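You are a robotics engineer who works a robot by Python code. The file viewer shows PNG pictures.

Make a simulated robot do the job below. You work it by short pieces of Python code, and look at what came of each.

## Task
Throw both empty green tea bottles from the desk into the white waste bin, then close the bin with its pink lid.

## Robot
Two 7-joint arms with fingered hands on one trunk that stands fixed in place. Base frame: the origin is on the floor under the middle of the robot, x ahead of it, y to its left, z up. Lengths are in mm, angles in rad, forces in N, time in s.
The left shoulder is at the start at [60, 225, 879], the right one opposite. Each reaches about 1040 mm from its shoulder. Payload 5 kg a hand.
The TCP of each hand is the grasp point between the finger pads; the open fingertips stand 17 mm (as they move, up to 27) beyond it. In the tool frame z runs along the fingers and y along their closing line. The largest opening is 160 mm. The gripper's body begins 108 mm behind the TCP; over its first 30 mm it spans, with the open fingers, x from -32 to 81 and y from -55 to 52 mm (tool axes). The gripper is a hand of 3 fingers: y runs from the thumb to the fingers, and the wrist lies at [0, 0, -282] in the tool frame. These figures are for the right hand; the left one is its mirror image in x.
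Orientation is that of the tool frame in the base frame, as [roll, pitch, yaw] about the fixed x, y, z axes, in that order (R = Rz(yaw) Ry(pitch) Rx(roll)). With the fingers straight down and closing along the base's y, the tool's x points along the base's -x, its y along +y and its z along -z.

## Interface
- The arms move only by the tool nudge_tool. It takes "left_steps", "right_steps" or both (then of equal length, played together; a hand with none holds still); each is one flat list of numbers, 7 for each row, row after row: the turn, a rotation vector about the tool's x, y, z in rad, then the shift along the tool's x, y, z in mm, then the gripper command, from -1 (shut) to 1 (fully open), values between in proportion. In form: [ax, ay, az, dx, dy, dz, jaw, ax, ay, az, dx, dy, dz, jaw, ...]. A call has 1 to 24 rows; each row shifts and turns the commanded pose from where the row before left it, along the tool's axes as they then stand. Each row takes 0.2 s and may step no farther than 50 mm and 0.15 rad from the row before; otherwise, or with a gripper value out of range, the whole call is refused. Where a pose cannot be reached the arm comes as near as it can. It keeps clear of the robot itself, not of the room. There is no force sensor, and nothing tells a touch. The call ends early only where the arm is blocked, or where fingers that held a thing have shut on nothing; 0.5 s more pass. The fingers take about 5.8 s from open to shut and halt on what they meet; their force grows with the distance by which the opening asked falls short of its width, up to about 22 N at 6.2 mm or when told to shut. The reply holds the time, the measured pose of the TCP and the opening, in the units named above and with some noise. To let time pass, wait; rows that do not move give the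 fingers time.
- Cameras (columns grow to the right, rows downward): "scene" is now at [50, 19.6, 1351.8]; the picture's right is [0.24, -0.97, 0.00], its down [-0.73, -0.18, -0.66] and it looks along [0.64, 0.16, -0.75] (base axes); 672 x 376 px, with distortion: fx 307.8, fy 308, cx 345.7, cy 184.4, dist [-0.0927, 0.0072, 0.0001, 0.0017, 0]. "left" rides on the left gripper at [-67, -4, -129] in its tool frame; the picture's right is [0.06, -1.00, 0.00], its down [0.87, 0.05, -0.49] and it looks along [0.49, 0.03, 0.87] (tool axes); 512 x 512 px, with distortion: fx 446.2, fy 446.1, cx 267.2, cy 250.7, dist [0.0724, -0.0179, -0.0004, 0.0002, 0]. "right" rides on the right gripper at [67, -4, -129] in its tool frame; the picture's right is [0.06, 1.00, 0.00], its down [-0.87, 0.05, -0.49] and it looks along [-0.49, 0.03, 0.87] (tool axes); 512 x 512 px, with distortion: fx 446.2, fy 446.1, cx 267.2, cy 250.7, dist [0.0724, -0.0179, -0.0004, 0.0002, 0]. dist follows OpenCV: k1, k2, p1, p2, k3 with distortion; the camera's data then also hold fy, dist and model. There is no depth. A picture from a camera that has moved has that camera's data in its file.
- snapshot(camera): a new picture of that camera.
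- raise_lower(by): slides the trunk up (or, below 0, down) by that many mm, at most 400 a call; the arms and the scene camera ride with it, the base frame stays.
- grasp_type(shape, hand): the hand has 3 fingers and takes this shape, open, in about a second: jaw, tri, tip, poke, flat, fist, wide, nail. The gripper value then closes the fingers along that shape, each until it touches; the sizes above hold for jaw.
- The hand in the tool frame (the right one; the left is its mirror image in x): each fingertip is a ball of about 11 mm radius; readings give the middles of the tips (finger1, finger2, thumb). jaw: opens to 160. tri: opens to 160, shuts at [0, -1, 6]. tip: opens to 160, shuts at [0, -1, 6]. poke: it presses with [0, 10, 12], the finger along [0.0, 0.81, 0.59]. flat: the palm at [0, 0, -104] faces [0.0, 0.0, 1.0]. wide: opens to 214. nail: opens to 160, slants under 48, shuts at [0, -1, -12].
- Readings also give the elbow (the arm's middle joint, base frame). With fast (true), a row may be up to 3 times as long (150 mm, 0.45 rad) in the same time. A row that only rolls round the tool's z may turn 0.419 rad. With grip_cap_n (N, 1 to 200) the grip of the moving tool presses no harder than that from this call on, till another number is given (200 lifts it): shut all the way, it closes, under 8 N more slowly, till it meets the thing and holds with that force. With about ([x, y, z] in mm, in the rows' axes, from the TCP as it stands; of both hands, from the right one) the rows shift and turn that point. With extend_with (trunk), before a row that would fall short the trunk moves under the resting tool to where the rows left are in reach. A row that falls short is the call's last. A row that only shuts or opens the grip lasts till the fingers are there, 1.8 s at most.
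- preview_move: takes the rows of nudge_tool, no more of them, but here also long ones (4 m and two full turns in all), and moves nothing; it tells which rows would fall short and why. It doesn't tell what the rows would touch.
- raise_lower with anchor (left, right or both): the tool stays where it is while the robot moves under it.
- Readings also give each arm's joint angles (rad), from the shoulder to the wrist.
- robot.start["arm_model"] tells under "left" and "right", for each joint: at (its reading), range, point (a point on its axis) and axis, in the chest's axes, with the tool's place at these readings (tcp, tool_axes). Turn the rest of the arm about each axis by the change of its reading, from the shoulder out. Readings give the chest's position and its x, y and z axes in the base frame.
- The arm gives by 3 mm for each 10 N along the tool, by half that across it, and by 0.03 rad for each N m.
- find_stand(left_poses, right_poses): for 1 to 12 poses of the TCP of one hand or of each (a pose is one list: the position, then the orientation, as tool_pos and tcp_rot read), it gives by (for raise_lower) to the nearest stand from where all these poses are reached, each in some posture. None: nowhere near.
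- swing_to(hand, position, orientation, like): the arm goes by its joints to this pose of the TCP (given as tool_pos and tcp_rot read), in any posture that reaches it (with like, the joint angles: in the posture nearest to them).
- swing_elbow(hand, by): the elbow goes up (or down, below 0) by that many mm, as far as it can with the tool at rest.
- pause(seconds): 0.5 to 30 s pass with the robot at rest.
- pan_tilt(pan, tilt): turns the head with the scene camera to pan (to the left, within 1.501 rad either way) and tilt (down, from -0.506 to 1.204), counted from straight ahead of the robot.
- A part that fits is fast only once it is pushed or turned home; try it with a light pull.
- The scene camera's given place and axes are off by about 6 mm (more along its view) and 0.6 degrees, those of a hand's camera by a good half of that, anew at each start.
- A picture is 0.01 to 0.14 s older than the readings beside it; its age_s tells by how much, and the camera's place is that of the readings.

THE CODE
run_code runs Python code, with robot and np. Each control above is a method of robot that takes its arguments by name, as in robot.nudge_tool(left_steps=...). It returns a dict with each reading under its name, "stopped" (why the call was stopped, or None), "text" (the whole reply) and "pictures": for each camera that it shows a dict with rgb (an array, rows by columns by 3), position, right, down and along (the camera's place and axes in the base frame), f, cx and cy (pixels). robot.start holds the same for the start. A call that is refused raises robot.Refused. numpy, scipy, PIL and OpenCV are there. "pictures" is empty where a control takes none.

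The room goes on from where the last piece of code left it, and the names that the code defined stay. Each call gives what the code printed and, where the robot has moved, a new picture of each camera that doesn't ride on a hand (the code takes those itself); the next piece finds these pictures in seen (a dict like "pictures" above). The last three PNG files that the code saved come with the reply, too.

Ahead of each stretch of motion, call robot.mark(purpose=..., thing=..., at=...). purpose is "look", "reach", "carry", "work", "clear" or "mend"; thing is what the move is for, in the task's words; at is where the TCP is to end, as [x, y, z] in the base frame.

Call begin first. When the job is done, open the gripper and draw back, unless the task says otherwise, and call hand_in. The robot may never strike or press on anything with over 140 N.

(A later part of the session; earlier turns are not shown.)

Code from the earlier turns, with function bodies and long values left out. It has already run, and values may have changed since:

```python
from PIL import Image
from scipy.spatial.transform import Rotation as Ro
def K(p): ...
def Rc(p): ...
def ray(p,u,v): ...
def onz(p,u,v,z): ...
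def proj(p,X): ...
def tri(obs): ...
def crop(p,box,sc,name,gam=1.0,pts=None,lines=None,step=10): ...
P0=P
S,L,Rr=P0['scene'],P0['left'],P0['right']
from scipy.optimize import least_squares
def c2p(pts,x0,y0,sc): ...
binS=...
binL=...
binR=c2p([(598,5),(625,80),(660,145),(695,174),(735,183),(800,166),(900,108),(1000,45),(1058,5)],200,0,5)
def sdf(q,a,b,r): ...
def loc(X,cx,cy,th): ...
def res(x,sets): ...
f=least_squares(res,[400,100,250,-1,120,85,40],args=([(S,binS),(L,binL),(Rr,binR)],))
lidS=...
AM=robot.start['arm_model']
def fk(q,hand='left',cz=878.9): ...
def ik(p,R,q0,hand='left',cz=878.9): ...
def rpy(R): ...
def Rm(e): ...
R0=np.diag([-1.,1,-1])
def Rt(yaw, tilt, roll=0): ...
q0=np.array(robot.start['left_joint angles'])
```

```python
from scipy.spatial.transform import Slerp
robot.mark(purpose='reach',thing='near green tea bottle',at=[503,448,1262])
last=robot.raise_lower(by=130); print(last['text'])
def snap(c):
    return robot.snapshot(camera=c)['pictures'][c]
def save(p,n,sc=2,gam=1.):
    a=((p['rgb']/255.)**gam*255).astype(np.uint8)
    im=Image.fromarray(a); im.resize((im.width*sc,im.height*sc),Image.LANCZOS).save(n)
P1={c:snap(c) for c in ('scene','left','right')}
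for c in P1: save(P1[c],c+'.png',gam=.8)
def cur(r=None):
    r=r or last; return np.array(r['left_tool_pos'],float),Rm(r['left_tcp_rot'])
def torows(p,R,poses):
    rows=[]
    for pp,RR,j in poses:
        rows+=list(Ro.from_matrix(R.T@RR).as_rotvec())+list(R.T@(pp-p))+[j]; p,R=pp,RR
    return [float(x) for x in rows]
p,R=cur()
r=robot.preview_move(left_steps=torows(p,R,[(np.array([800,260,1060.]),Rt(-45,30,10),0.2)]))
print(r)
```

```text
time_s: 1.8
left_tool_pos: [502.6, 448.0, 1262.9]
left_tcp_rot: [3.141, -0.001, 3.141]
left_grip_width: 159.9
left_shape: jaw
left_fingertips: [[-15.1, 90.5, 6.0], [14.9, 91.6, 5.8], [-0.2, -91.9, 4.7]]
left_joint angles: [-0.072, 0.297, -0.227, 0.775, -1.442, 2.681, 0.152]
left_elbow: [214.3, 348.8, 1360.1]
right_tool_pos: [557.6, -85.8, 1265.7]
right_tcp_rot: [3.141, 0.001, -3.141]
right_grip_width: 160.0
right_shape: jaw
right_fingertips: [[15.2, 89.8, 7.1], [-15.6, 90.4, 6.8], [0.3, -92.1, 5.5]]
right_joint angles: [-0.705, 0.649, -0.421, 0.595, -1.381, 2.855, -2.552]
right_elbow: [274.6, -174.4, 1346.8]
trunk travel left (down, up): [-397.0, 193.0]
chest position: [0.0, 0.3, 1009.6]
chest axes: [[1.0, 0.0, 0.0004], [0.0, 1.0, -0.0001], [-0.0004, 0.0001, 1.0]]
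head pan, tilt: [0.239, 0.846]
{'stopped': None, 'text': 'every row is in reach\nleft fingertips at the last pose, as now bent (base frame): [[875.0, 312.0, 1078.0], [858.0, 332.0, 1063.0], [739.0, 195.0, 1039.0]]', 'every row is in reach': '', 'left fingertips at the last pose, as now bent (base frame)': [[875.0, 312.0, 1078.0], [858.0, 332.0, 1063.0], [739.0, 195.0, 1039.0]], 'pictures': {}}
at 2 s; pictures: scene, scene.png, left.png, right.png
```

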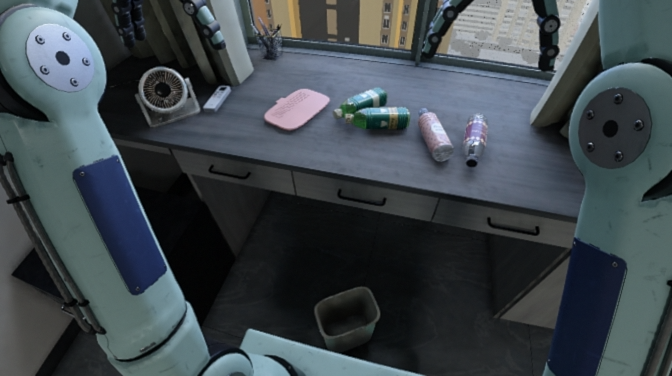

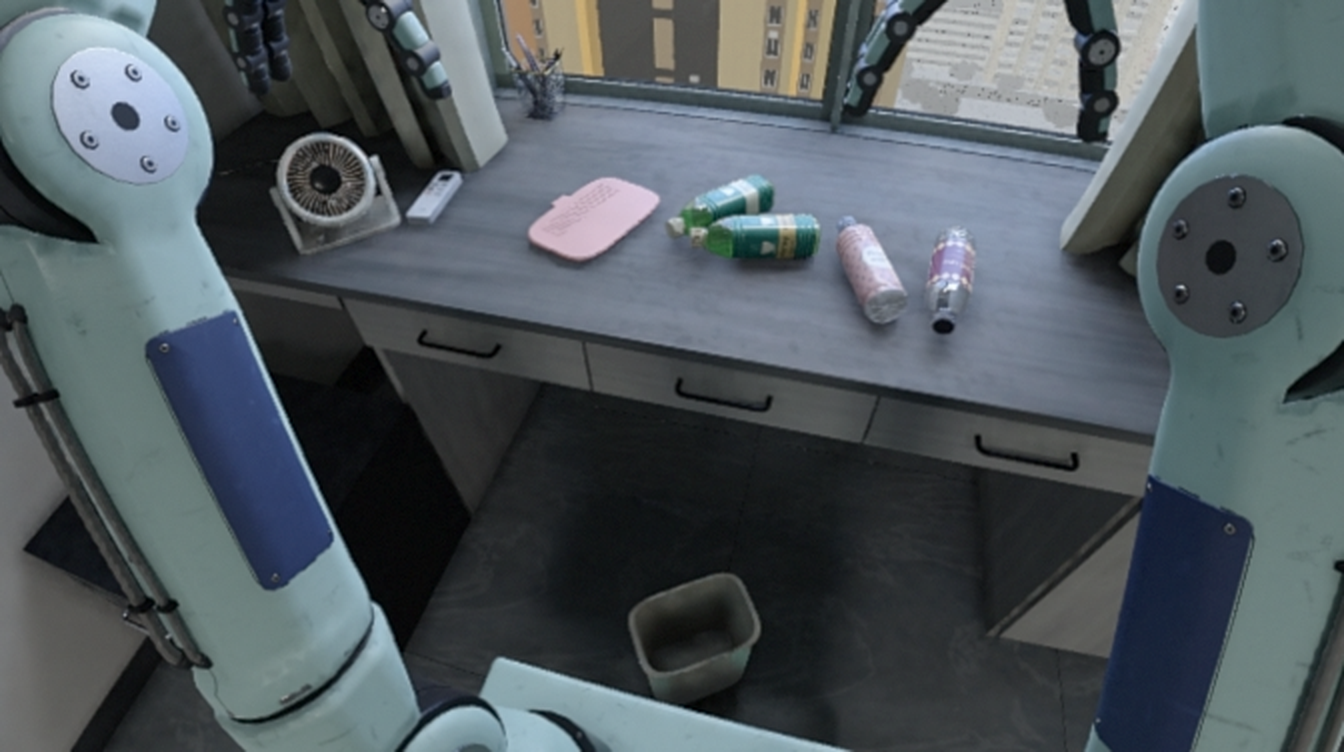

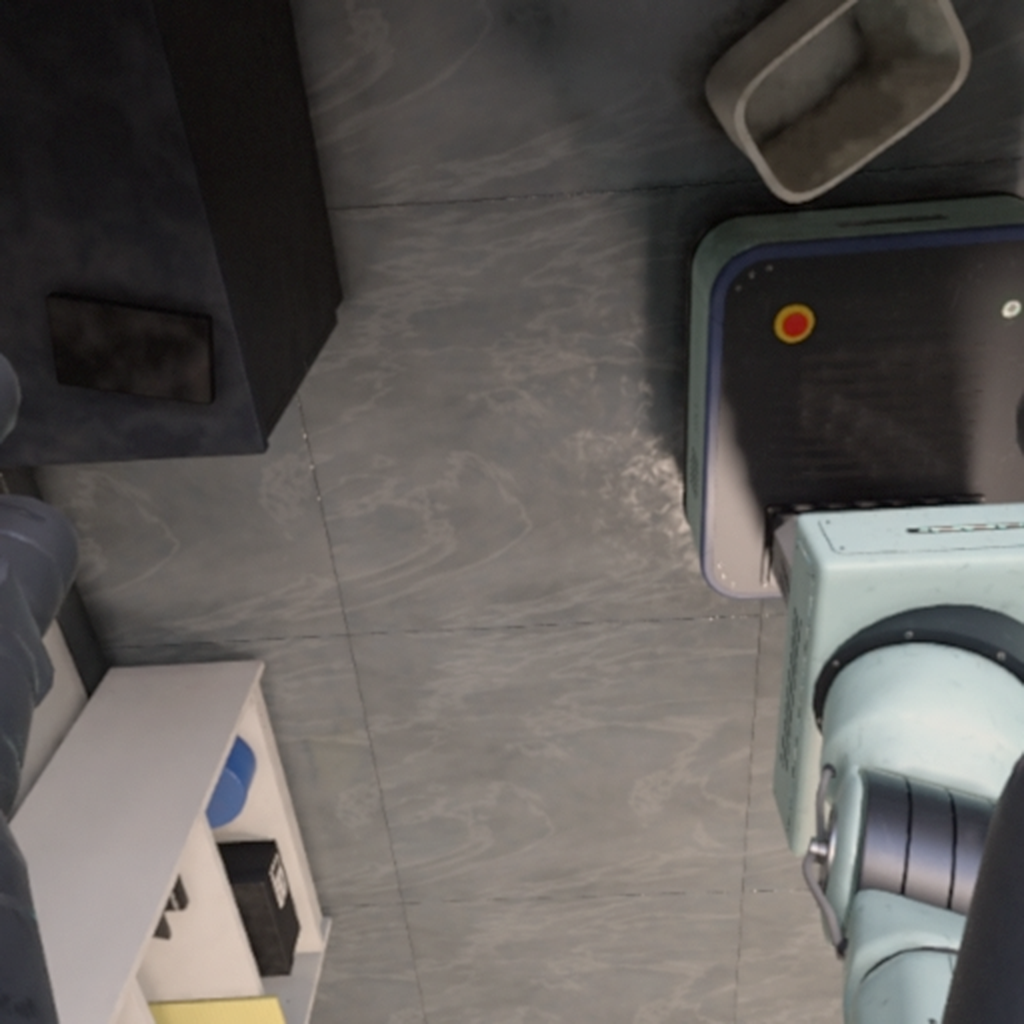

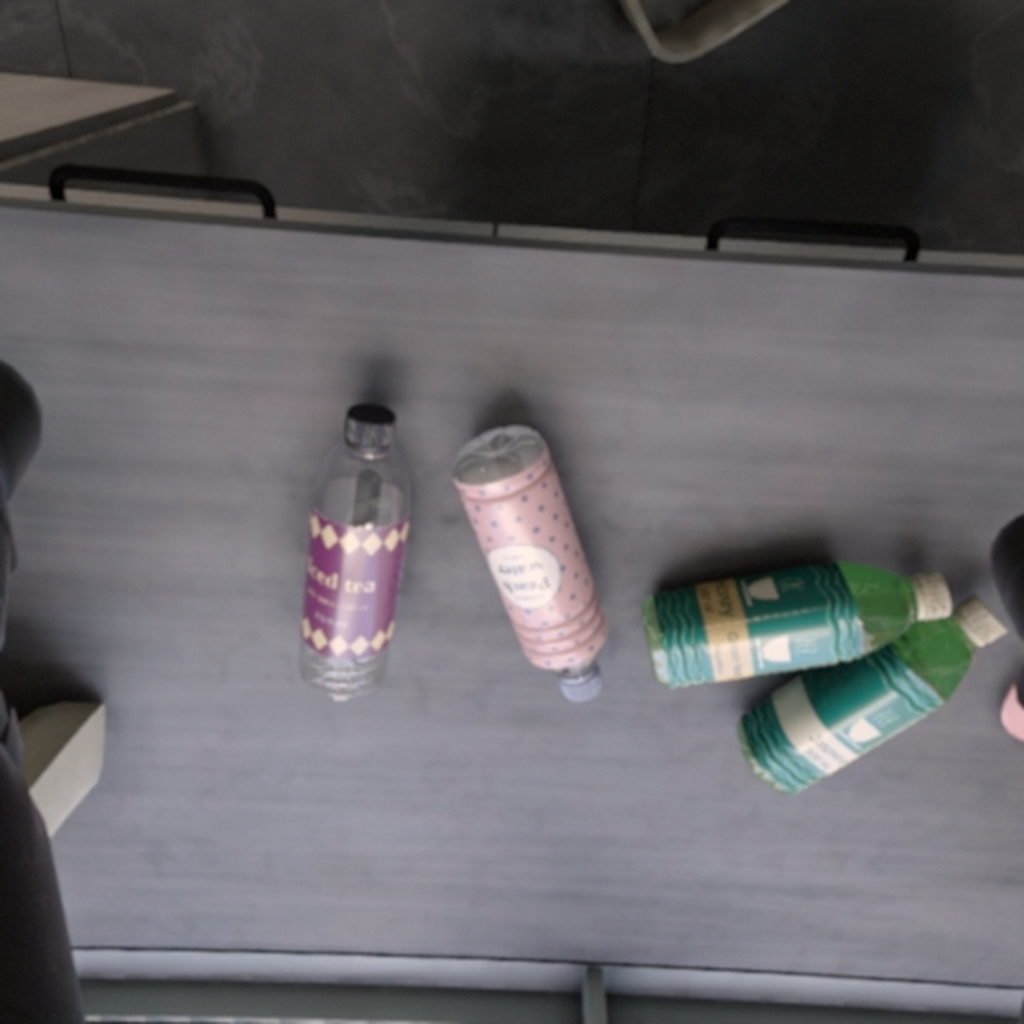

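```python
def camat(p,R):
    c=dict(P0['left']); c['position']=p+R@np.array([-67,-4,-129.])
    p0=np.array(robot.start['left_tool_pos']);R0_=Rm(robot.start['left_tcp_rot'])
    for k in('right','down','along'): c[k]=R@R0_.T@P0['left'][k]
    return c
pts=[[780,439,865],[1000,360,865],[925,485,865],[864,327,865],[901,13,881],[1020,116,881],[847,215,881]]
for p,R in [([760,300,1120],Rt(-45,35,8)),([780,280,1100],Rt(-50,36,12)),([740,320,1130],Rt(-40,34,10)),([720,330,1140],Rt(-40,34,14))]:
    p=np.array(p,float);c=camat(p,R);print(c['position'].round(),proj(c,pts).round().tolist(), ik(p,R,np.array(last['left_joint angles']),cz=1010)[0].round(2))
R1=P1['right']
for nm,pt in dict(capA=(950,597),botA=(648,640),capB=(997,616),botB=(755,762)).items():
    print(nm,onz(R1,pt[0]/2-.5,pt[1]/2-.5,881).round())
```

```text
[ 730.  297. 1262.] [[199.0, 371.0], [93.0, 154.0], [61.0, 301.0], [214.0, 218.0], [419.0, -94.0], [238.0, -70.0], [306.0, 131.0]] [ 0.21  0.46  0.23  1.14 -0.41  1.23  0.3 ]
[ 740.  275. 1240.] [[225.0, 425.0], [101.0, 205.0], [79.0, 359.0], [227.0, 260.0], [412.0, -85.0], [226.0, -35.0], [315.0, 161.0]] [ 0.25  0.5   0.32  1.16 -0.43  1.13  0.26]
[ 709.  308. 1272.] [[207.0, 321.0], [122.0, 106.0], [83.0, 245.0], [233.0, 177.0], [466.0, -130.0], [279.0, -112.0], [330.0, 96.0]] [ 0.16  0.37  0.15  1.25 -0.4   1.15  0.39]
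[ 682.  311. 1279.] [[226.0, 297.0], [146.0, 93.0], [110.0, 226.0], [250.0, 157.0], [480.0, -160.0], [294.0, -128.0], [344.0, 74.0]] [ 0.12  0.28  0.08  1.35 -0.38  1.07  0.39]
capA [840. 218. 881.]
botA [891.  15. 881.]
capB [853. 255. 881.]
botB [1005.  113.  881.]
at 2 s; pictures: none, as the robot has not moved
```

```python
from scipy.interpolate import CubicSpline, PchipInterpolator
from scipy.spatial.transform import RotationSpline
cmd=dict(p=cur()[0],R=cur()[1],j=1.0)
def J(w,full=160): return float(np.clip(2*w/full-1,-1,1))
def plan(wps,v=40,w=0.11,ease=True,nmin=1):
    ps=[cmd['p']]+[np.array(x[0],float) for x in wps]; Rs=[cmd['R']]+[x[1] for x in wps]
    ts=[0]
    for i in range(len(wps)):
        ts.append(ts[-1]+max(np.linalg.norm(ps[i+1]-ps[i])/v,Ro.from_matrix(Rs[i].T@Rs[i+1]).magnitude()/w,1e-3))
    sp=PchipInterpolator(ts,np.array(ps)); sr=Slerp(ts,Ro.from_matrix(Rs))
    n=max(nmin,int(np.ceil(ts[-1]))+(1 if ease else 0))
    while True:
        wt=np.ones(n)
        if ease and n>2: wt[0]=wt[-1]=.5
        tt=np.minimum(np.cumsum(wt)/wt.sum()*ts[-1],ts[-1])
        out=[(sp(t),sr(t).as_matrix()) for t in tt]
        pp=np.array([ps[0]]+[o[0] for o in out])
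        if np.linalg.norm(np.diff(pp,axis=0),axis=1).max()<49: return out
        n+=1
def brief(r):
    print({k:r[k] for k in r if k in('stopped','time_s','chest position') or k.startswith('left_')})
    ex=[l for l in r['text'].split('\n') if not l.startswith(('left_','right_','time_s','chest','trunk travel','head'))]
    if ex: print(ex)
def go(wps,j=None,v=40,w=0.11,nmin=1,**kw):
    global last
    j=cmd['j'] if j is None else j
    po=plan(wps,v,w,nmin=nmin)
    nch=int(np.ceil(len(po)/24)); sz=int(np.ceil(len(po)/nch))
    for i in range(0,len(po),sz):
        ch=po[i:i+sz]
        last=robot.nudge_tool(left_steps=torows(cmd['p'],cmd['R'],[(a,b,j) for a,b in ch]),**kw)
        cmd.update(p=ch[-1][0],R=ch[-1][1],j=j)
        if last['stopped']: cmd.update(p=cur()[0],R=cur()[1]); break
    brief(last); p,R=cur()
    print('rows',len(po),'err',(p-cmd['p']).round(1),Ro.from_matrix(R@cmd['R'].T).as_rotvec().round(3))
def prev(wps,v=40,w=0.11):
    po=plan(wps,v,w); n=len(po)
    if n>24: po=[po[i] for i in np.linspace(0,n-1,24).round().astype(int)]
    print(n,robot.preview_move(left_steps=torows(cmd['p'],cmd['R'],[(a,b,cmd['j']) for a,b in po]))['text'])
robot.mark(purpose='reach',thing='near green tea bottle',at=[872,98,881])
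go([([785,275,1090],Rt(-52,40,13))],j=J(135))
P2={c:snap(c) for c in ('scene','left','right')}
save(P2['left'],'left.png');save(P2['right'],'right.png')
```

```text
{'stopped': None, 'time_s': 4.9, 'left_tool_pos': [784.2, 274.6, 1089.1], 'left_tcp_rot': [2.849, 0.673, 2.044], 'left_grip_width': 133.2, 'left_shape': 'jaw', 'left_fingertips': [[-15.3, 77.7, 6.2], [14.4, 78.9, 6.1], [-0.4, -78.6, 4.8]], 'left_joint angles': [0.236, 0.497, 0.236, 1.211, -0.23, 1.045, 0.115], 'left_elbow': [280.0, 379.6, 1310.9], 'chest position': [0.3, 0.0, 1009.1]}
["left joints allow a turn about the tool's z of: [3.491, -3.84]"]
rows 13 err [-0.8 -0.4 -0.9] [ 0.003  0.002 -0.004]
at 5 s; pictures: scene, left.png, right.png
```

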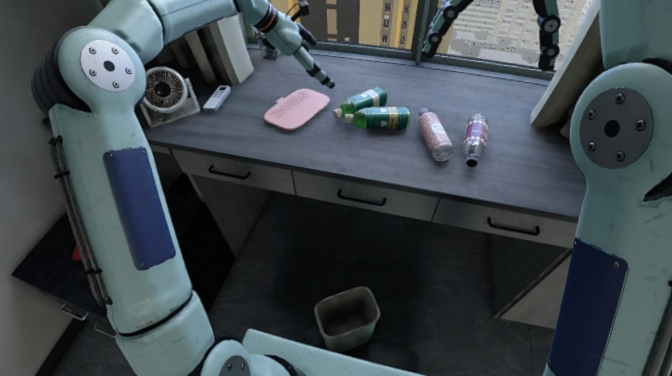

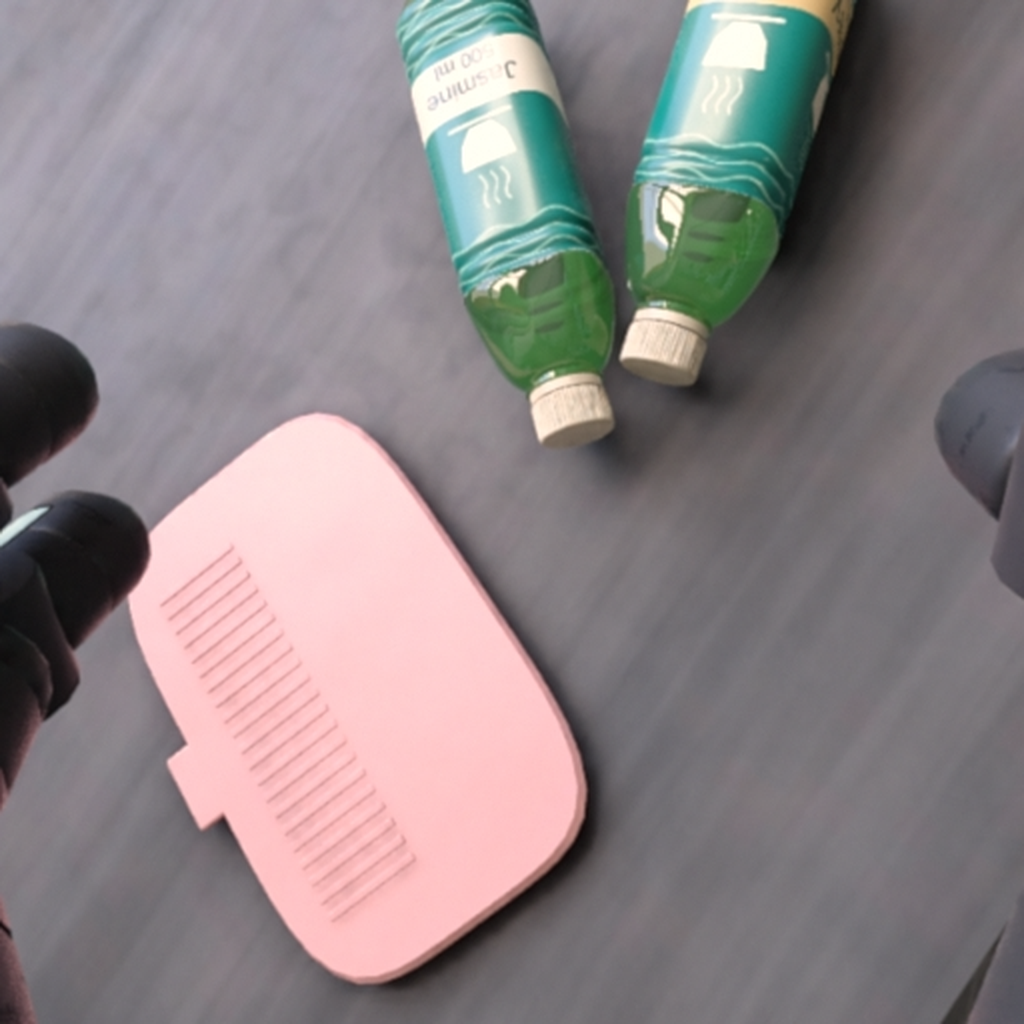

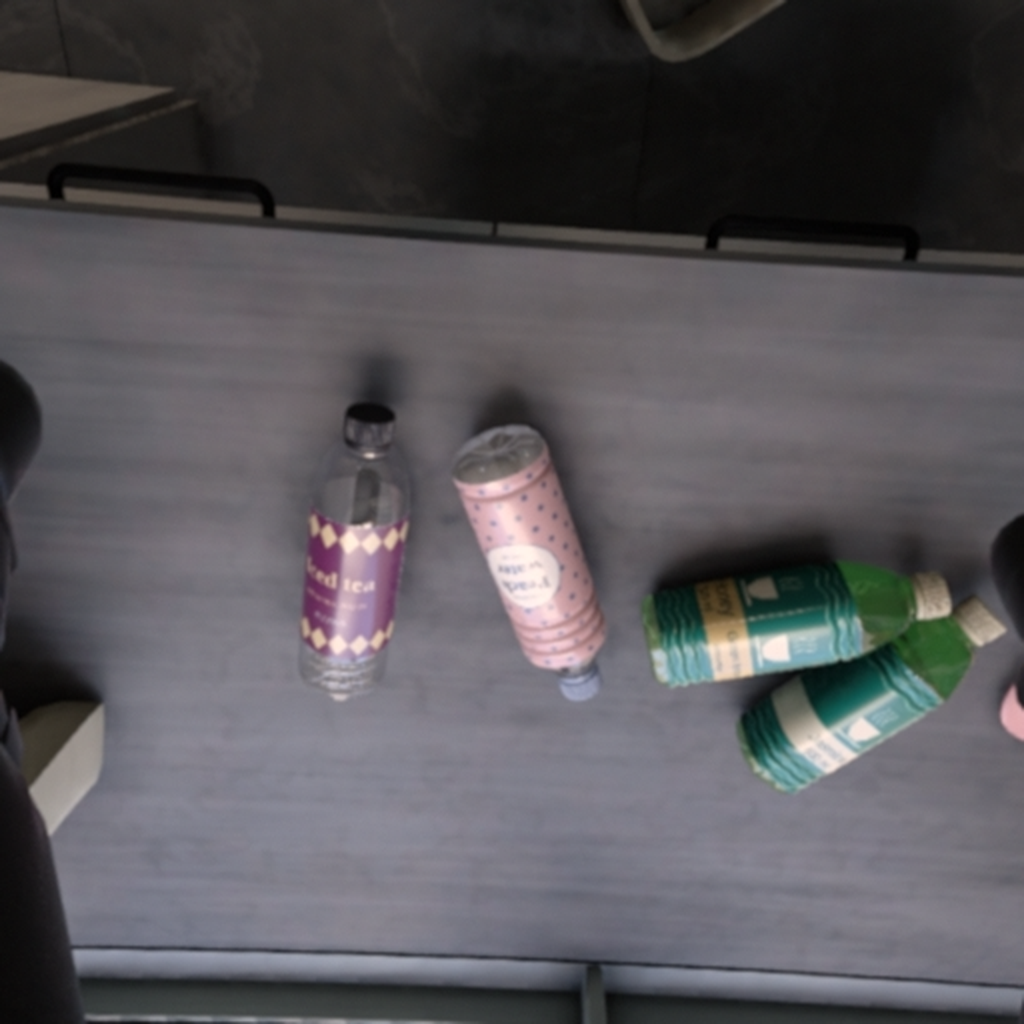

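```python
L2,R2,S2=P2['left'],P2['right'],P2['scene']
h=lambda x,y:(x/2-.5,y/2-.5)
print('capA',tri([(L2,*h(664,347)),(R2,*h(932,596))]))
print('capB',tri([(L2,*h(572,410)),(R2,*h(980,623))]))
print('cupA',tri([(L2,*h(737,48)),(R2,*h(776,650)),(Rr,417,399.5)]))
print('cupB',tri([(L2,*h(487,146)),(R2,*h(861,730)),(Rr,469,445)]))
def cylres(x,obs):
    a=np.array([x[0],x[1],x[2]]);d=np.array([np.cos(x[3]),np.sin(x[3]),0]);out=[]
    for p,u,v in obs:
        o,r=ray(p,u,v);n=np.cross(r,d);n/=np.linalg.norm(n);out.append(abs((a-o)@n)-x[4])
    return np.array(out)
oA=[(L2,*h(*t)) for t in [(688,2),(660,95),(637,175),(856,2),(820,125),(785,225)]]+[(R2,*h(*t)) for t in [(670,592),(750,575),(830,563),(690,684),(770,674),(840,663)]]
oB=[(L2,*h(*t)) for t in [(400,50),(425,150),(457,270),(541,30),(570,140),(600,245)]]+[(R2,*h(*t)) for t in [(810,784),(880,746),(935,712),(770,694),(800,675)]]
fa=least_squares(lambda x:cylres([x[0],100,*x[1:]],oA),[870,881,-1.3,31]);print(fa.x,fa.fun.round(1))
fb=least_squares(lambda x:cylres([x[0],177,*x[1:]],oB),[940,881,-.75,31]);print(fb.x,fb.fun.round(1))
lidL=[h(*t) for t in [(152,532),(220,473),(288,421),(315,412),(340,416),(368,432),(410,483),(470,570),(530,660),(570,730),(583,780),(576,820),(550,860),(490,910),(430,955),(390,975),(360,980),(330,972),(300,948),(265,888),(227,820),(186,742),(160,690),(135,630)]]
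for z in (860,865,870):
    g=least_squares(lambda x:res([x[0],x[1],z,*x[2:]],[(L2,lidL)]),[850,400,-.5,120,85,40]);print(z,g.x.round(3),g.fun.round(1))
print('tab',tri([(L2,*h(200,829)),(S,*c2p([(172,225)],245,35,7)[0])]),tri([(L2,*h(167,762)),(S,*c2p([(215,201)],245,35,7)[0])]))
crop(L2,(150,340,320,510),6,'a.png',step=20)
crop(L2,(60,190,260,430),4,'b.png',step=20)
```

```text
capA (array([838.1, 203.5, 884.8]), [0.3, 0.3])
capB (array([857.4, 243. , 884.1]), [1.8, 1.8])
cupA (array([873.2,  98.2, 907.7]), [0.9, 1.0, 0.1])
cupB (array([941.6, 173.3, 907.5]), [1.3, 1.6, 1.0])
[869.85609603 882.09891558  -1.28303308  33.00087332] [-0.4 -1.2 -2.3 -1.6 -0.3 -1.5  0.6  2.2  0.5 -0.3  2.   2.4]
[ 9.37769347e+02  8.78651335e+02 -7.28832944e-01  3.30011754e+01] [-0.5 -1.5 -3.6 -2.3 -2.  -0.9  0.4  3.   2.4  2.7  2.2]
860 [ 8.86577e+02  3.95716e+02 -3.45000e-01  1.15411e+02  7.55610e+01
  4.55210e+01] [-0.8 -0.5  0.4  1.5  0.4 -1.  -0.1  0.6  0.6 -1.   0.  -0.2 -1.1  0.2
  0.6 -0.1  0.6  0.5 -0.4 -0.7  0.6  1.   0.6 -1.6]
865 [ 8.84523e+02  3.94119e+02 -3.45000e-01  1.13834e+02  7.45290e+01
  4.48990e+01] [-0.8 -0.5  0.4  1.5  0.4 -1.  -0.1  0.6  0.6 -1.   0.  -0.2 -1.   0.2
  0.6 -0.1  0.6  0.5 -0.4 -0.7  0.6  1.   0.6 -1.5]
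870 [ 8.82469e+02  3.92522e+02 -3.45000e-01  1.12256e+02  7.34960e+01
  4.42770e+01] [-0.8 -0.5  0.4  1.5  0.3 -1.  -0.1  0.5  0.5 -1.   0.  -0.2 -1.   0.2
  0.6 -0.1  0.6  0.5 -0.4 -0.7  0.6  1.   0.5 -1.5]
tab (array([894. , 478.9, 874. ]), [1.1, 1.1]) (array([926.5, 470.7, 870.3]), [2.1, 2.1])
at 5 s; pictures: a.png, b.png
```

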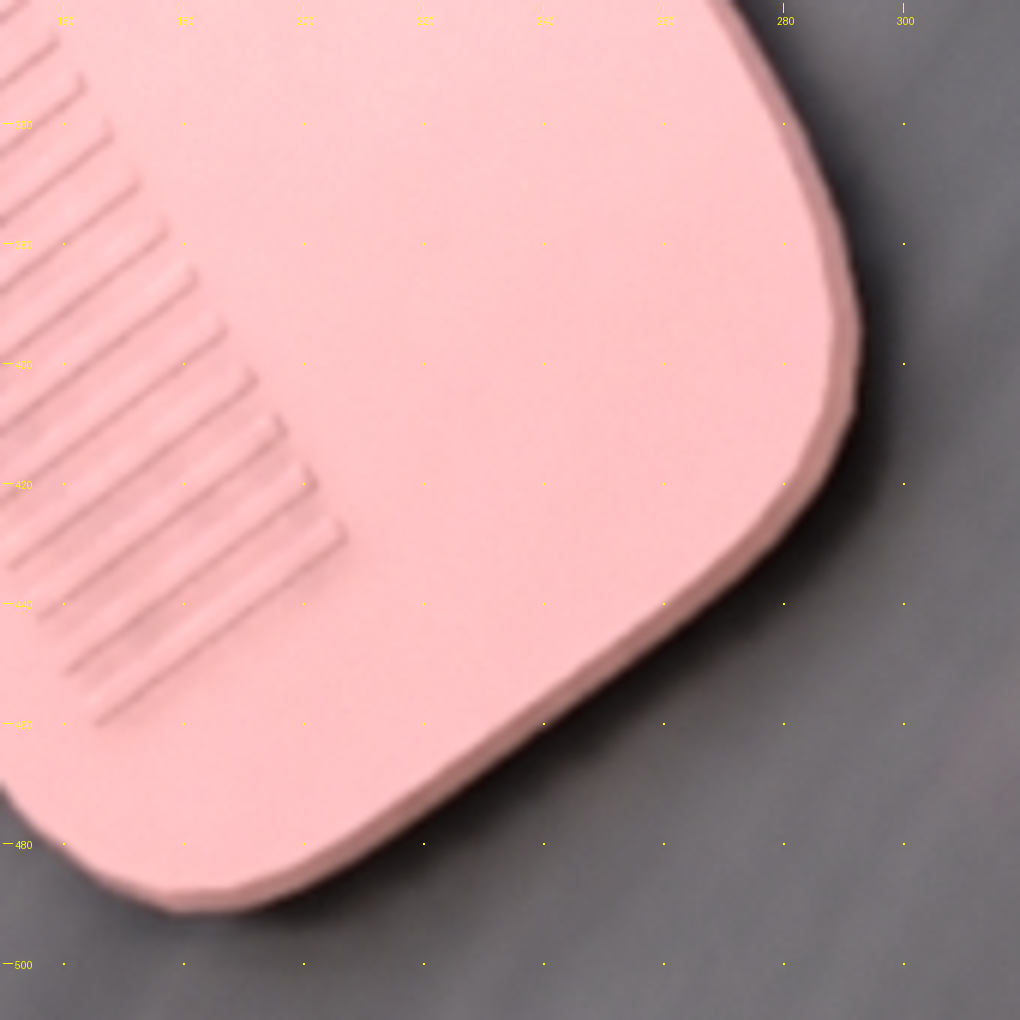

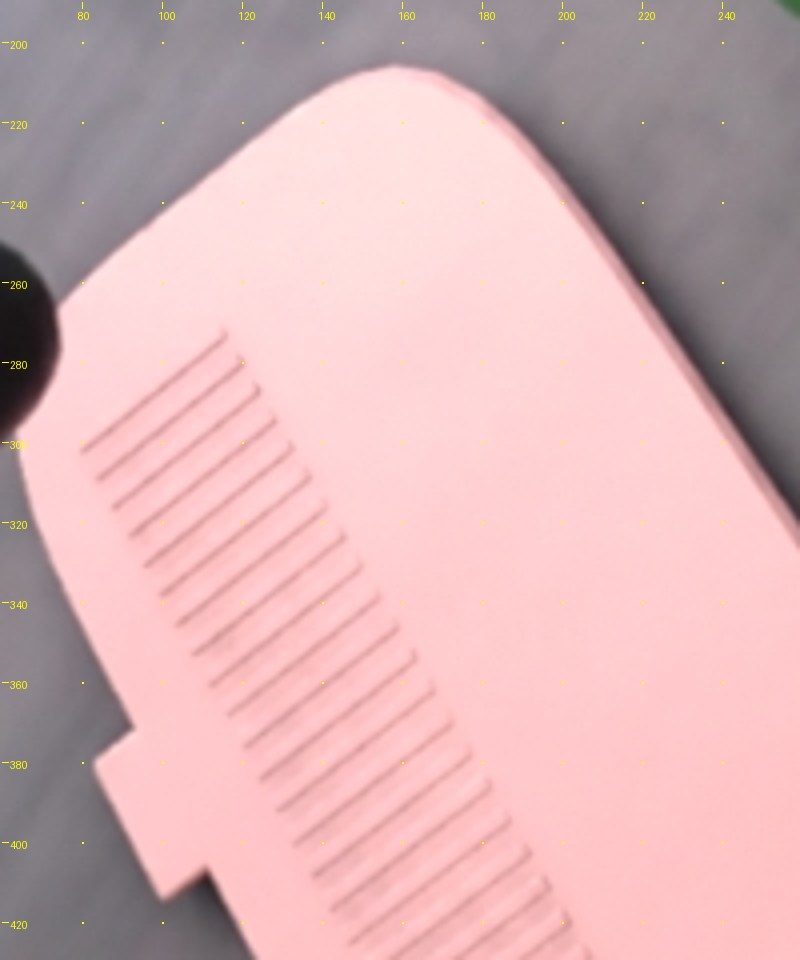

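```python
dA=np.array([np.cos(-1.283),np.sin(-1.283),0])
gA=np.array([869.9,100,881])+dA*15
RA=Rt(-73.5,38,12)
apA=-RA[:,2]*0.5+np.array([0,0,.5]);apA/=np.linalg.norm(apA)
print(gA,apA)
prev([(gA+apA*70,RA),(gA,RA)])
robot.mark(purpose='reach',thing='near green tea bottle',at=gA.round().tolist())
go([(gA+apA*70,RA)],j=J(84),v=30)
P3={c:snap(c) for c in ('scene','left','right')}
save(P3['left'],'left.png');crop(P3['right'],(262,180,512,430),4,'right.png',step=20);crop(P3['scene'],(290,0,450,140),7,'a.png',step=20)
```

```text
[874.15759814  85.6169246  881.        ] [-0.1763885   0.28894927  0.94095452]
9 every row is in reach
left fingertips at the last pose, as now bent (base frame): [[952.0, 92.0, 901.0], [949.0, 116.0, 883.0], [803.0, 61.0, 860.0]]
{'stopped': None, 'time_s': 7.2, 'left_tool_pos': [861.5, 104.7, 947.8], 'left_tcp_rot': [2.88, 0.648, 1.701], 'left_grip_width': 83.8, 'left_shape': 'jaw', 'left_fingertips': [[-14.9, 51.5, 5.5], [15.1, 51.8, 6.2], [0.1, -55.0, 5.5]], 'left_joint angles': [0.072, 0.99, 0.278, 0.801, -0.319, 1.183, -0.129], 'left_elbow': [416.4, 303.4, 1183.0], 'chest position': [0.4, 0.0, 1009.1]}
["left joints allow a turn about the tool's z of: [3.142, -3.491]"]
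rows 9 err [-0.3 -1.1  0.9] [-0.002  0.001  0.002]
at 7 s; pictures: scene, left.png, right.png, a.png
```

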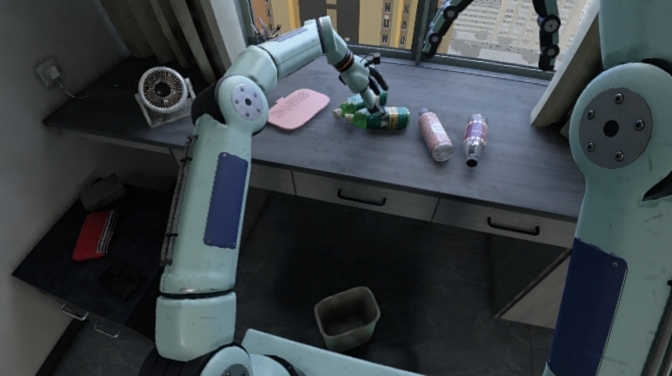

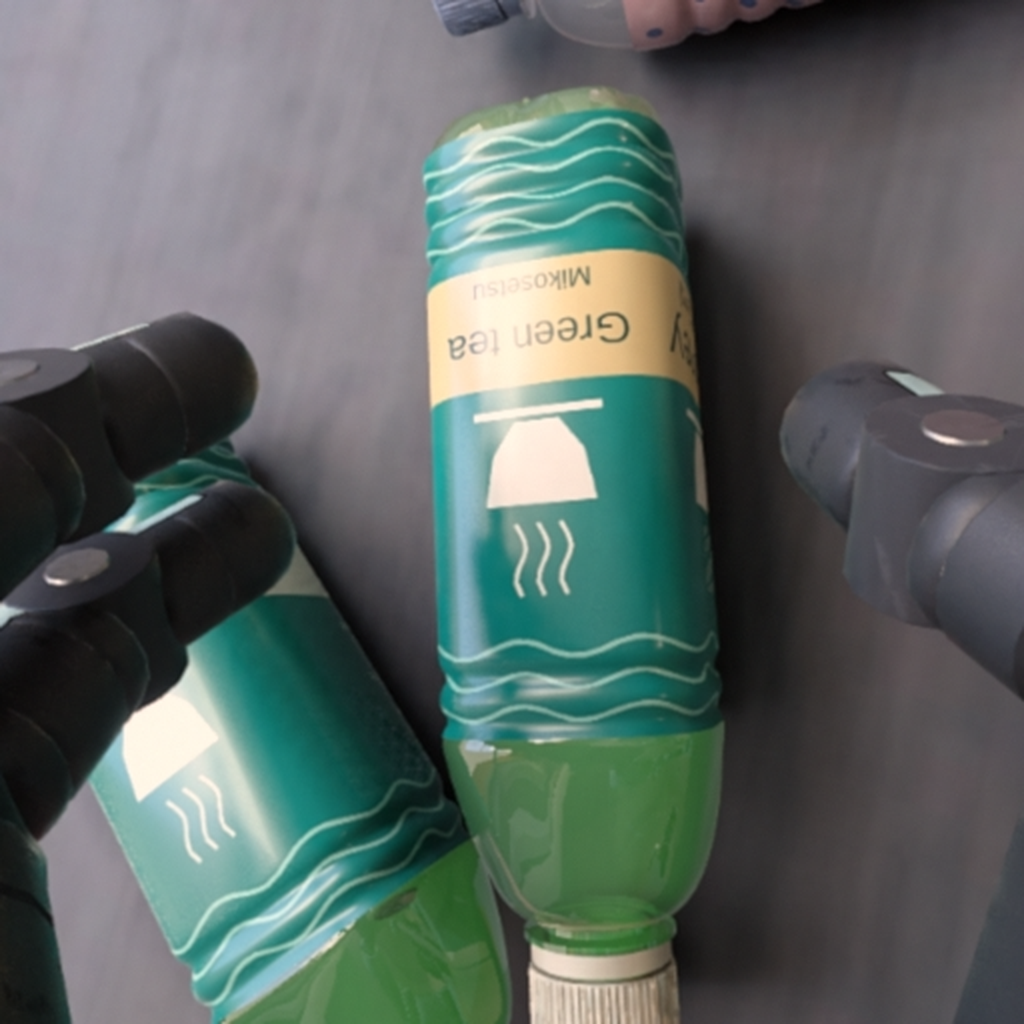

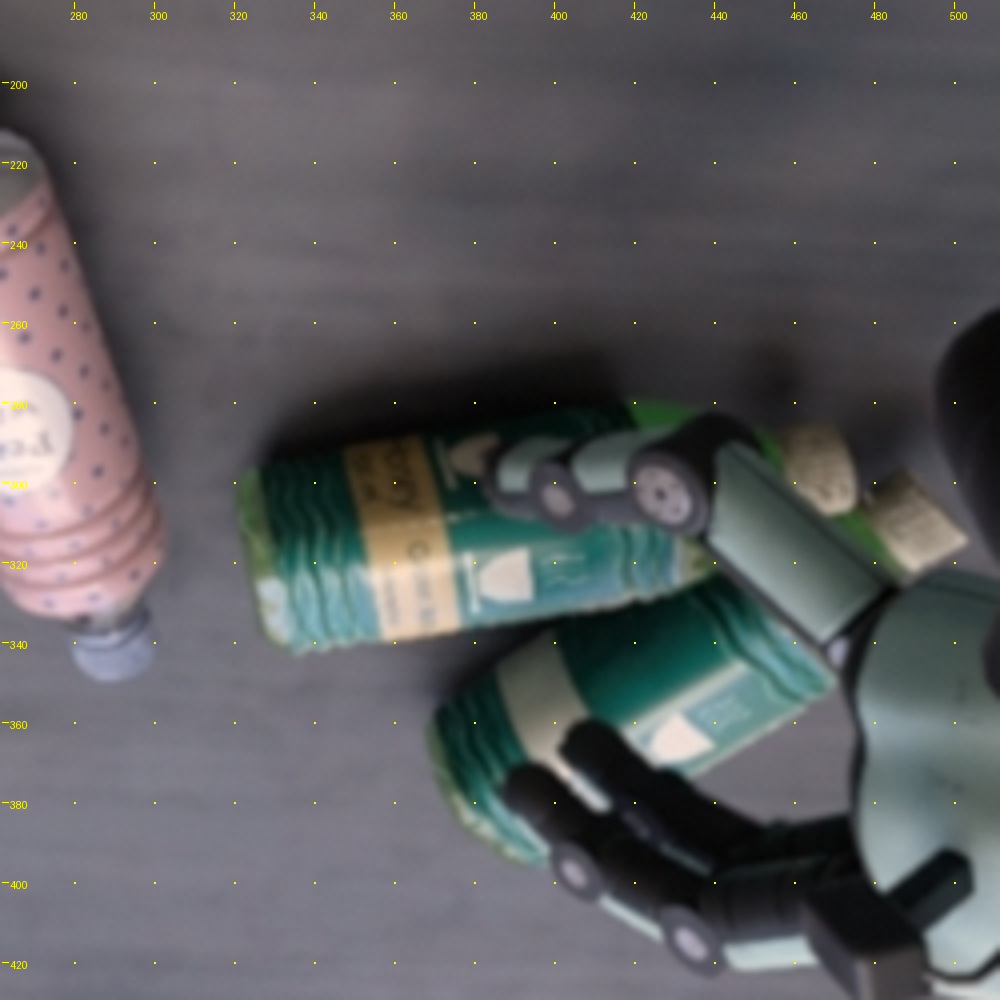

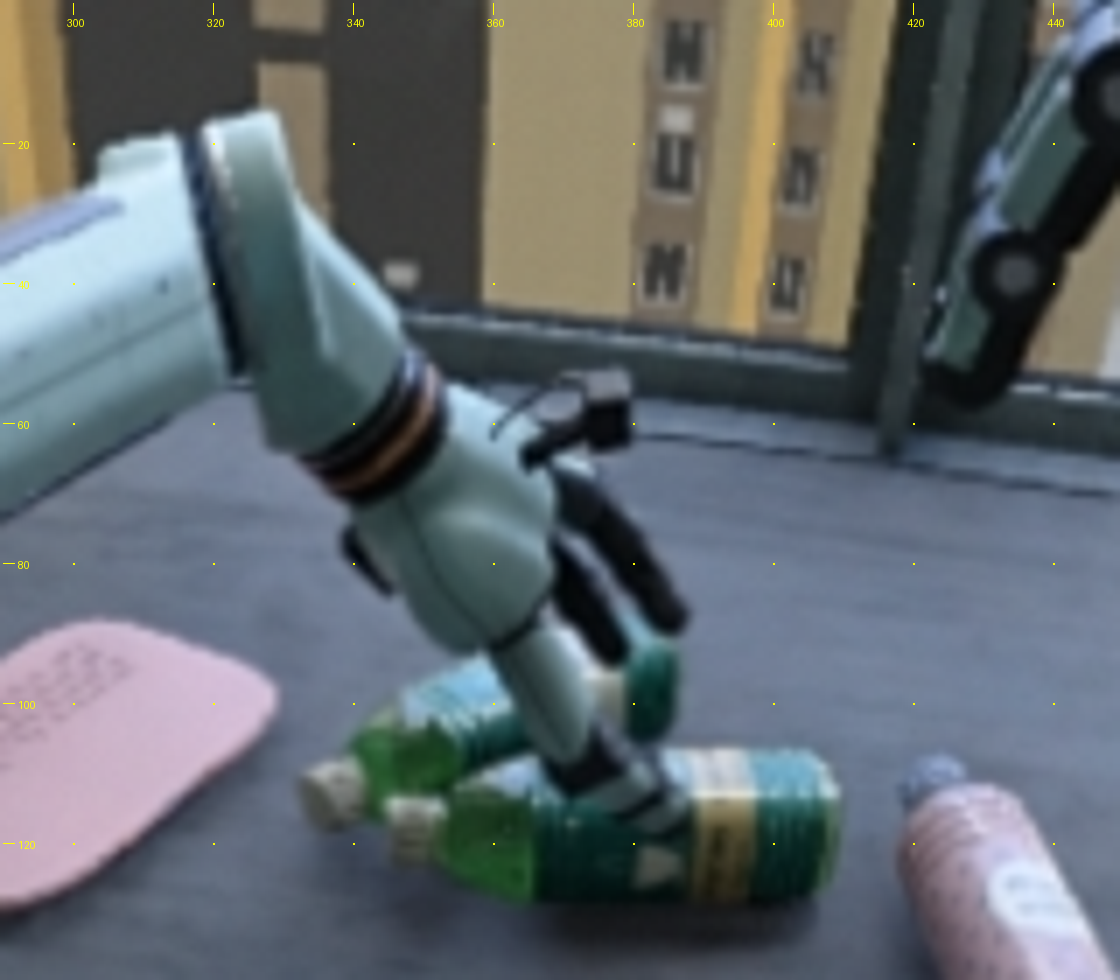

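```python
L3,R3=P3['left'],P3['right']
print('cupA',tri([(L2,*h(737,48)),(L3,*h(540,466))]),'cupB',tri([(L2,*h(487,146)),(L3,*h(160,742))]))
oA3=[(L3,*h(*t)) for t in [(427,300),(432,450),(438,620),(690,290),(704,450),(716,600)]]
oB3=[(L3,*h(*t)) for t in [(300,550),(360,648),(425,755),(93,790),(130,868),(165,940)]]
fa=least_squares(lambda x:cylres([x[0],100,*x[1:]],oA[:6]+oA3),[870,881,-1.3,31]);print(fa.x,fa.fun.round(1))
fb=least_squares(lambda x:cylres([x[0],177,*x[1:]],oB[:6]+oB3),[940,881,-.75,31]);print(fb.x,fb.fun.round(1))
p,R=cur()
def ontool(c,u,v,x,p,R,ax=0):
    o,d=ray(c,u,v);o=R.T@(o-p);d=R.T@d;return o+d*(x-o[ax])/d[ax]
print(ontool(L3,*h(77,567),15-12,p,R),ontool(L3,*h(962,428),-13,p,R))
for pt,x in [((574,872),-27),((690,940),-27),((557,497),-13),((662,492),-13)]: print(ontool(R3,*c2p([pt],262,180,4)[0],x,p,R))
def dB(X,f):
    d=np.array([np.cos(f[2]),np.sin(f[2]),0]);return np.linalg.norm(np.cross(X-[f[0],177,f[1]],d))-f[3]
for s in (40,30,20,10,0):
    print(s,[round(dB(gA+apA*s+RA@np.array(t),fb.x)-12,1) for t in ([15,52,6],[15,65,-20],[15,72,-55])])
```

```text
cupA (array([872. ,  98.2, 907.1]), [0.5, 0.5]) cupB (array([940.1, 174.2, 908. ]), [0.3, 0.3])
[870.91915833 877.62410684  -1.27366547  32.21773363] [ 0.5  0.1 -0.7  0.   0.8 -0.7 -0.2  0.1  0.2 -0.1  0.1 -0.2]
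[ 9.37204008e+02  8.77165282e+02 -7.15054921e-01  3.27671339e+01] [-0.6 -0.9 -2.2 -1.5 -2.  -1.7  1.8  1.7  1.6  1.1  1.4  1.4]
[  3.          66.4669011  -16.10593284] [-13.         -58.0025049  -18.98587294]
[-27.          68.67097584 -13.170563  ]
[-27.          73.12966374 -53.99069016]
[-13.         -58.04912047 -17.85730433]
[-13.         -68.93200329 -55.62172104]
40 [np.float64(23.7), np.float64(28.9), np.float64(49.4)]
30 [np.float64(19.8), np.float64(21.9), np.float64(40.8)]
20 [np.float64(17.1), np.float64(15.6), np.float64(32.4)]
10 [np.float64(15.7), np.float64(10.2), np.float64(24.3)]
0 [np.float64(15.9), np.float64(6.0), np.float64(16.6)]
at 7 s; pictures: none, as the robot has not moved
```

```python
gA=np.array([875.6,84.5,879.5])
robot.mark(purpose='reach',thing='near green tea bottle',at=gA.tolist())
go([(gA,RA)],v=20)
def grip(j,n=1,**kw):
    global last
    last=robot.nudge_tool(left_steps=[0,0,0,0,0,0,float(j)]*n,**kw);cmd['j']=float(j);brief(last)
grip(-1,1,grip_cap_n=10)
P4={c:snap(c) for c in ('left','right')}
save(P4['left'],'left.png');crop(P4['right'],(262,180,512,430),4,'right.png',step=20)
```

```text
{'stopped': None, 'time_s': 8.5, 'left_tool_pos': [875.4, 84.8, 879.3], 'left_tcp_rot': [2.88, 0.651, 1.703], 'left_grip_width': 83.1, 'left_shape': 'jaw', 'left_fingertips': [[-14.9, 51.5, 5.5], [15.1, 51.8, 6.2], [-0.3, -55.0, 4.6]], 'left_joint angles': [0.075, 1.1, 0.279, 0.78, -0.293, 1.086, -0.126], 'left_elbow': [434.2, 293.5, 1141.8], 'chest position': [0.1, -0.1, 1009.2]}
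["left joints allow a turn about the tool's z of: [3.142, -3.491]"]
rows 5 err [-0.2  0.3 -0.2] [-0.005  0.001  0.004]
{'stopped': None, 'time_s': 10.6, 'left_tool_pos': [875.1, 85.5, 877.8], 'left_tcp_rot': [2.876, 0.651, 1.701], 'left_grip_width': 51.7, 'left_shape': 'jaw', 'left_fingertips': [[-15.3, 37.5, 6.2], [14.6, 33.1, 6.3], [0.6, -39.2, 5.2]], 'left_joint angles': [0.077, 1.098, 0.279, 0.785, -0.293, 1.077, -0.124], 'left_elbow': [434.0, 295.6, 1141.8], 'chest position': [0.5, -0.1, 1009.0]}
["left joints allow a turn about the tool's z of: [3.142, -3.491]"]
at 11 s; pictures: scene, left.png, right.png
```

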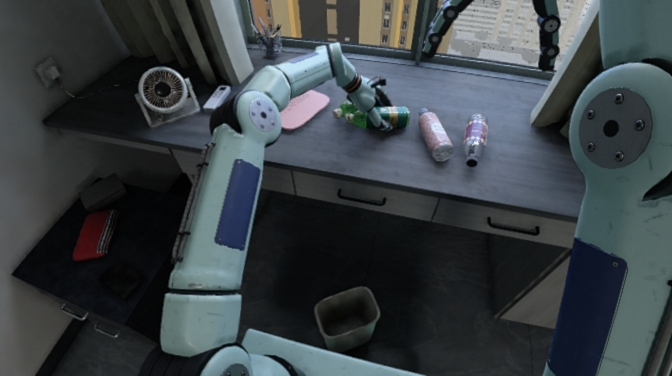

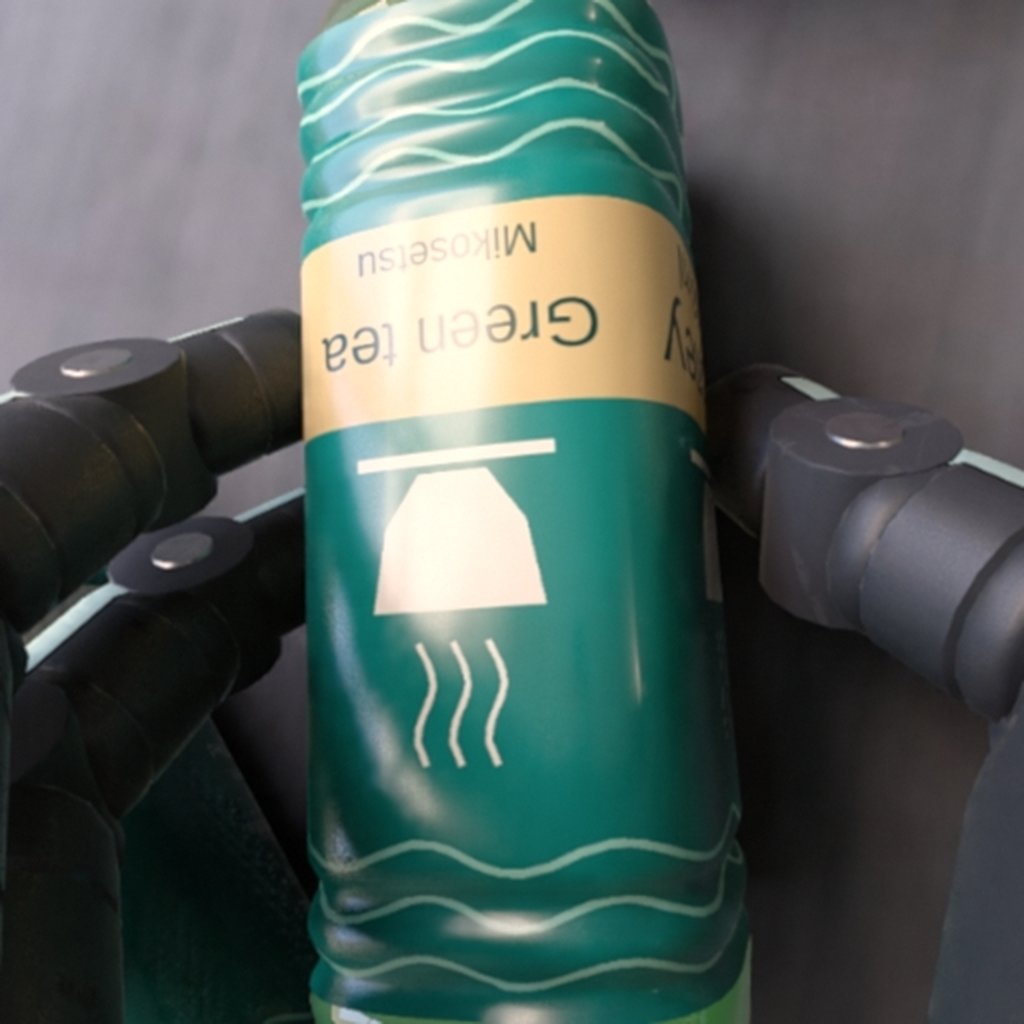

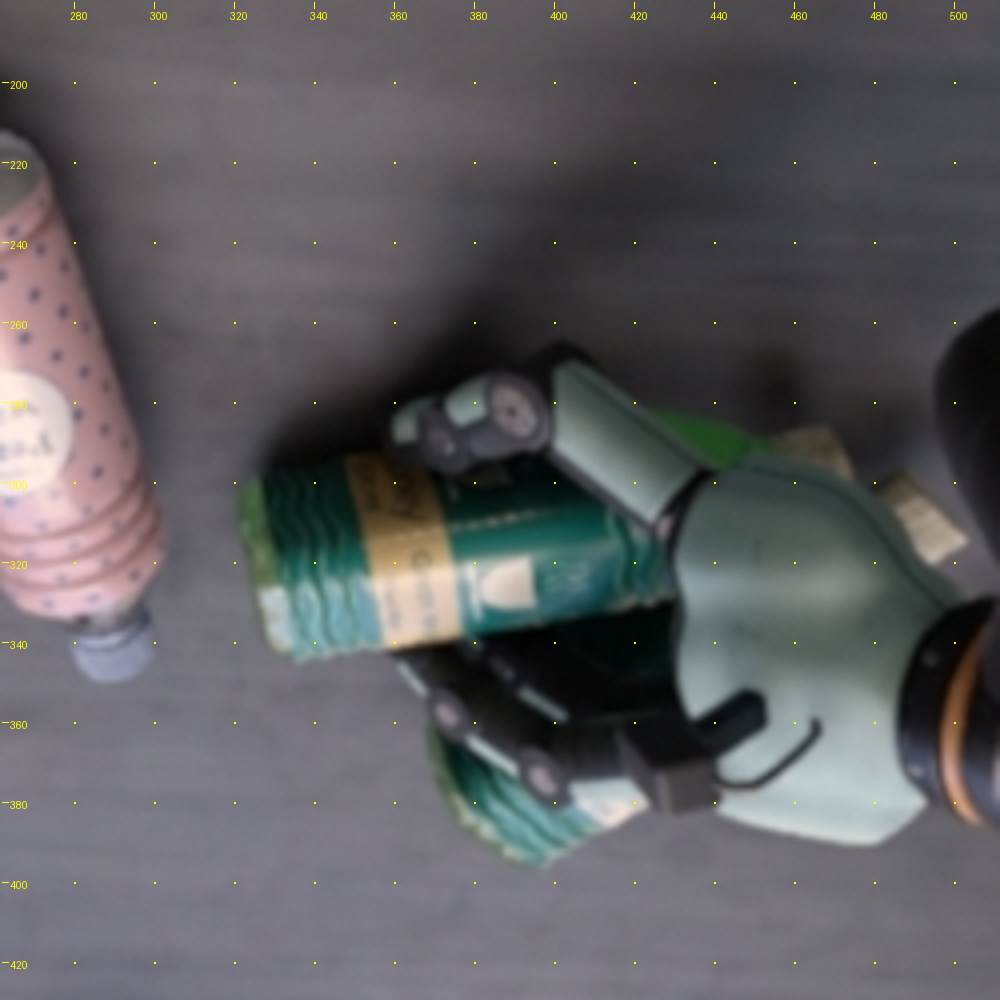

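```python
BC=np.array([444,110,300.]);bth=-0.986
bd=np.array([np.cos(bth),np.sin(bth),0]);bn=np.array([-bd[1],bd[0],0]);up=np.array([0,0,1.])
def sim(wps,v=40,w=.11,cz=None):
    q=np.array(last['left_joint angles']);cz=cz or last['chest position'][2]
    for p,R in plan(wps,v,w):
        q,e=ik(p,R,q,cz=cz);pts=fk(q,cz=cz)[2];print(p.round(),q.round(2),round(e,1),'elb',pts[3].round(),'wr',pts[5].round())
W=[(gA+[-8,0,60],RA),([740,95,985],Rt(-70,34,10)),([530,105,950],Rt(-63,22,4)),([455,115,780],Rt(-58,5,0)),(BC+bn*22+bd*8+up*170,Rt(-56.5,-22,0))]
sim(W);prev(W)
```

```text
[875.  84. 903.] [ 0.06  1.07  0.27  0.77 -0.31  1.13 -0.12] 0.0 elb [ 431.  290. 1154.] wr [ 781.  238. 1120.]
[868.  84. 939.] [ 0.04  1.03  0.27  0.77 -0.32  1.17 -0.11] 0.0 elb [ 423.  289. 1173.] wr [ 774.  238. 1156.]
[846.  86. 959.] [ 0.03  0.93  0.25  0.9  -0.31  1.13 -0.05] 0.0 elb [ 405.  298. 1206.] wr [ 753.  234. 1180.]
[806.  90. 975.] [ 0.04  0.79  0.25  1.13 -0.28  1.03  0.03] 0.0 elb [ 371.  315. 1250.] wr [ 713.  232. 1199.]
[760.  94. 984.] [ 0.04  0.65  0.24  1.34 -0.26  0.94  0.11] 0.0 elb [ 334.  328. 1287.] wr [ 668.  230. 1212.]
[720.  96. 985.] [ 0.03  0.56  0.22  1.5  -0.25  0.88  0.18] 0.0 elb [ 304.  333. 1312.] wr [ 630.  226. 1218.]
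[677.  98. 982.] [-0.    0.47  0.2   1.64 -0.26  0.84  0.26] 0.0 elb [ 274.  334. 1333.] wr [ 591.  219. 1221.]
[633. 100. 976.] [-0.04  0.38  0.17  1.78 -0.28  0.8   0.35] 0.0 elb [ 245.  335. 1351.] wr [ 552.  212. 1222.]
[591. 102. 969.] [-0.07  0.31  0.15  1.91 -0.31  0.77  0.44] 0.0 elb [ 218.  335. 1364.] wr [ 516.  204. 1220.]
[555. 103. 960.] [-0.11  0.26  0.13  2.01 -0.34  0.75  0.53] 0.0 elb [ 197.  335. 1372.] wr [ 485.  197. 1216.]
[528. 105. 949.] [-0.15  0.23  0.11  2.07 -0.39  0.75  0.63] 0.0 elb [ 186.  334. 1377.] wr [ 464.  190. 1210.]
[505. 108. 927.] [-0.19  0.23  0.08  2.13 -0.46  0.74  0.73] 0.0 elb [ 187.  329. 1377.] wr [ 452.  178. 1194.]
[484. 110. 891.] [-0.23  0.27  0.04  2.19 -0.52  0.69  0.85] 0.0 elb [ 200.  321. 1375.] wr [ 441.  167. 1164.]
[467. 113. 849.] [-0.28  0.34 -0.01  2.25 -0.59  0.62  0.98] 0.0 elb [ 224.  306. 1369.] wr [ 435.  156. 1125.]
[457. 115. 805.] [-0.33  0.44 -0.08  2.27 -0.64  0.55  1.1 ] 0.0 elb [ 256.  283. 1357.] wr [ 437.  144. 1084.]
[455. 115. 766.] [-0.37  0.55 -0.14  2.25 -0.67  0.51  1.18] 0.0 elb [ 288.  256. 1340.] wr [ 445.  130. 1047.]
[455. 115. 728.] [-0.41  0.67 -0.18  2.22 -0.69  0.48  1.24] 0.0 elb [ 318.  227. 1319.] wr [ 454.  116. 1010.]
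[455. 115. 690.] [-0.43  0.79 -0.22  2.17 -0.7   0.46  1.29] 0.0 elb [ 346.  197. 1293.] wr [464. 102. 971.]
[456. 115. 651.] [-0.45  0.91 -0.24  2.11 -0.71  0.46  1.32] 0.0 elb [ 370.  169. 1261.] wr [474.  88. 931.]
[457. 115. 612.] [-0.45  1.03 -0.26  2.03 -0.71  0.47  1.34] 0.0 elb [ 391.  144. 1225.] wr [484.  74. 889.]
[459. 115. 572.] [-0.45  1.15 -0.26  1.94 -0.71  0.5   1.34] 0.0 elb [ 408.  123. 1185.] wr [495.  61. 846.]
[461. 115. 532.] [-0.44  1.27 -0.26  1.83 -0.71  0.56  1.33] 0.0 elb [ 422.  105. 1142.] wr [506.  47. 801.]
[465. 115. 491.] [-0.42  1.39 -0.26  1.7  -0.71  0.63  1.31] 0.0 elb [ 431.   92. 1095.] wr [518.  34. 755.]
[467. 115. 470.] [-0.41  1.45 -0.26  1.63 -0.71  0.68  1.29] 0.0 elb [ 434.   87. 1070.] wr [525.  27. 731.]
24 every row is in reach
left fingertips at the last pose, as now bent (base frame): [[504.0, 126.0, 458.0], [486.0, 147.0, 469.0], [433.0, 95.0, 465.0]]
at 11 s; pictures: scene
```

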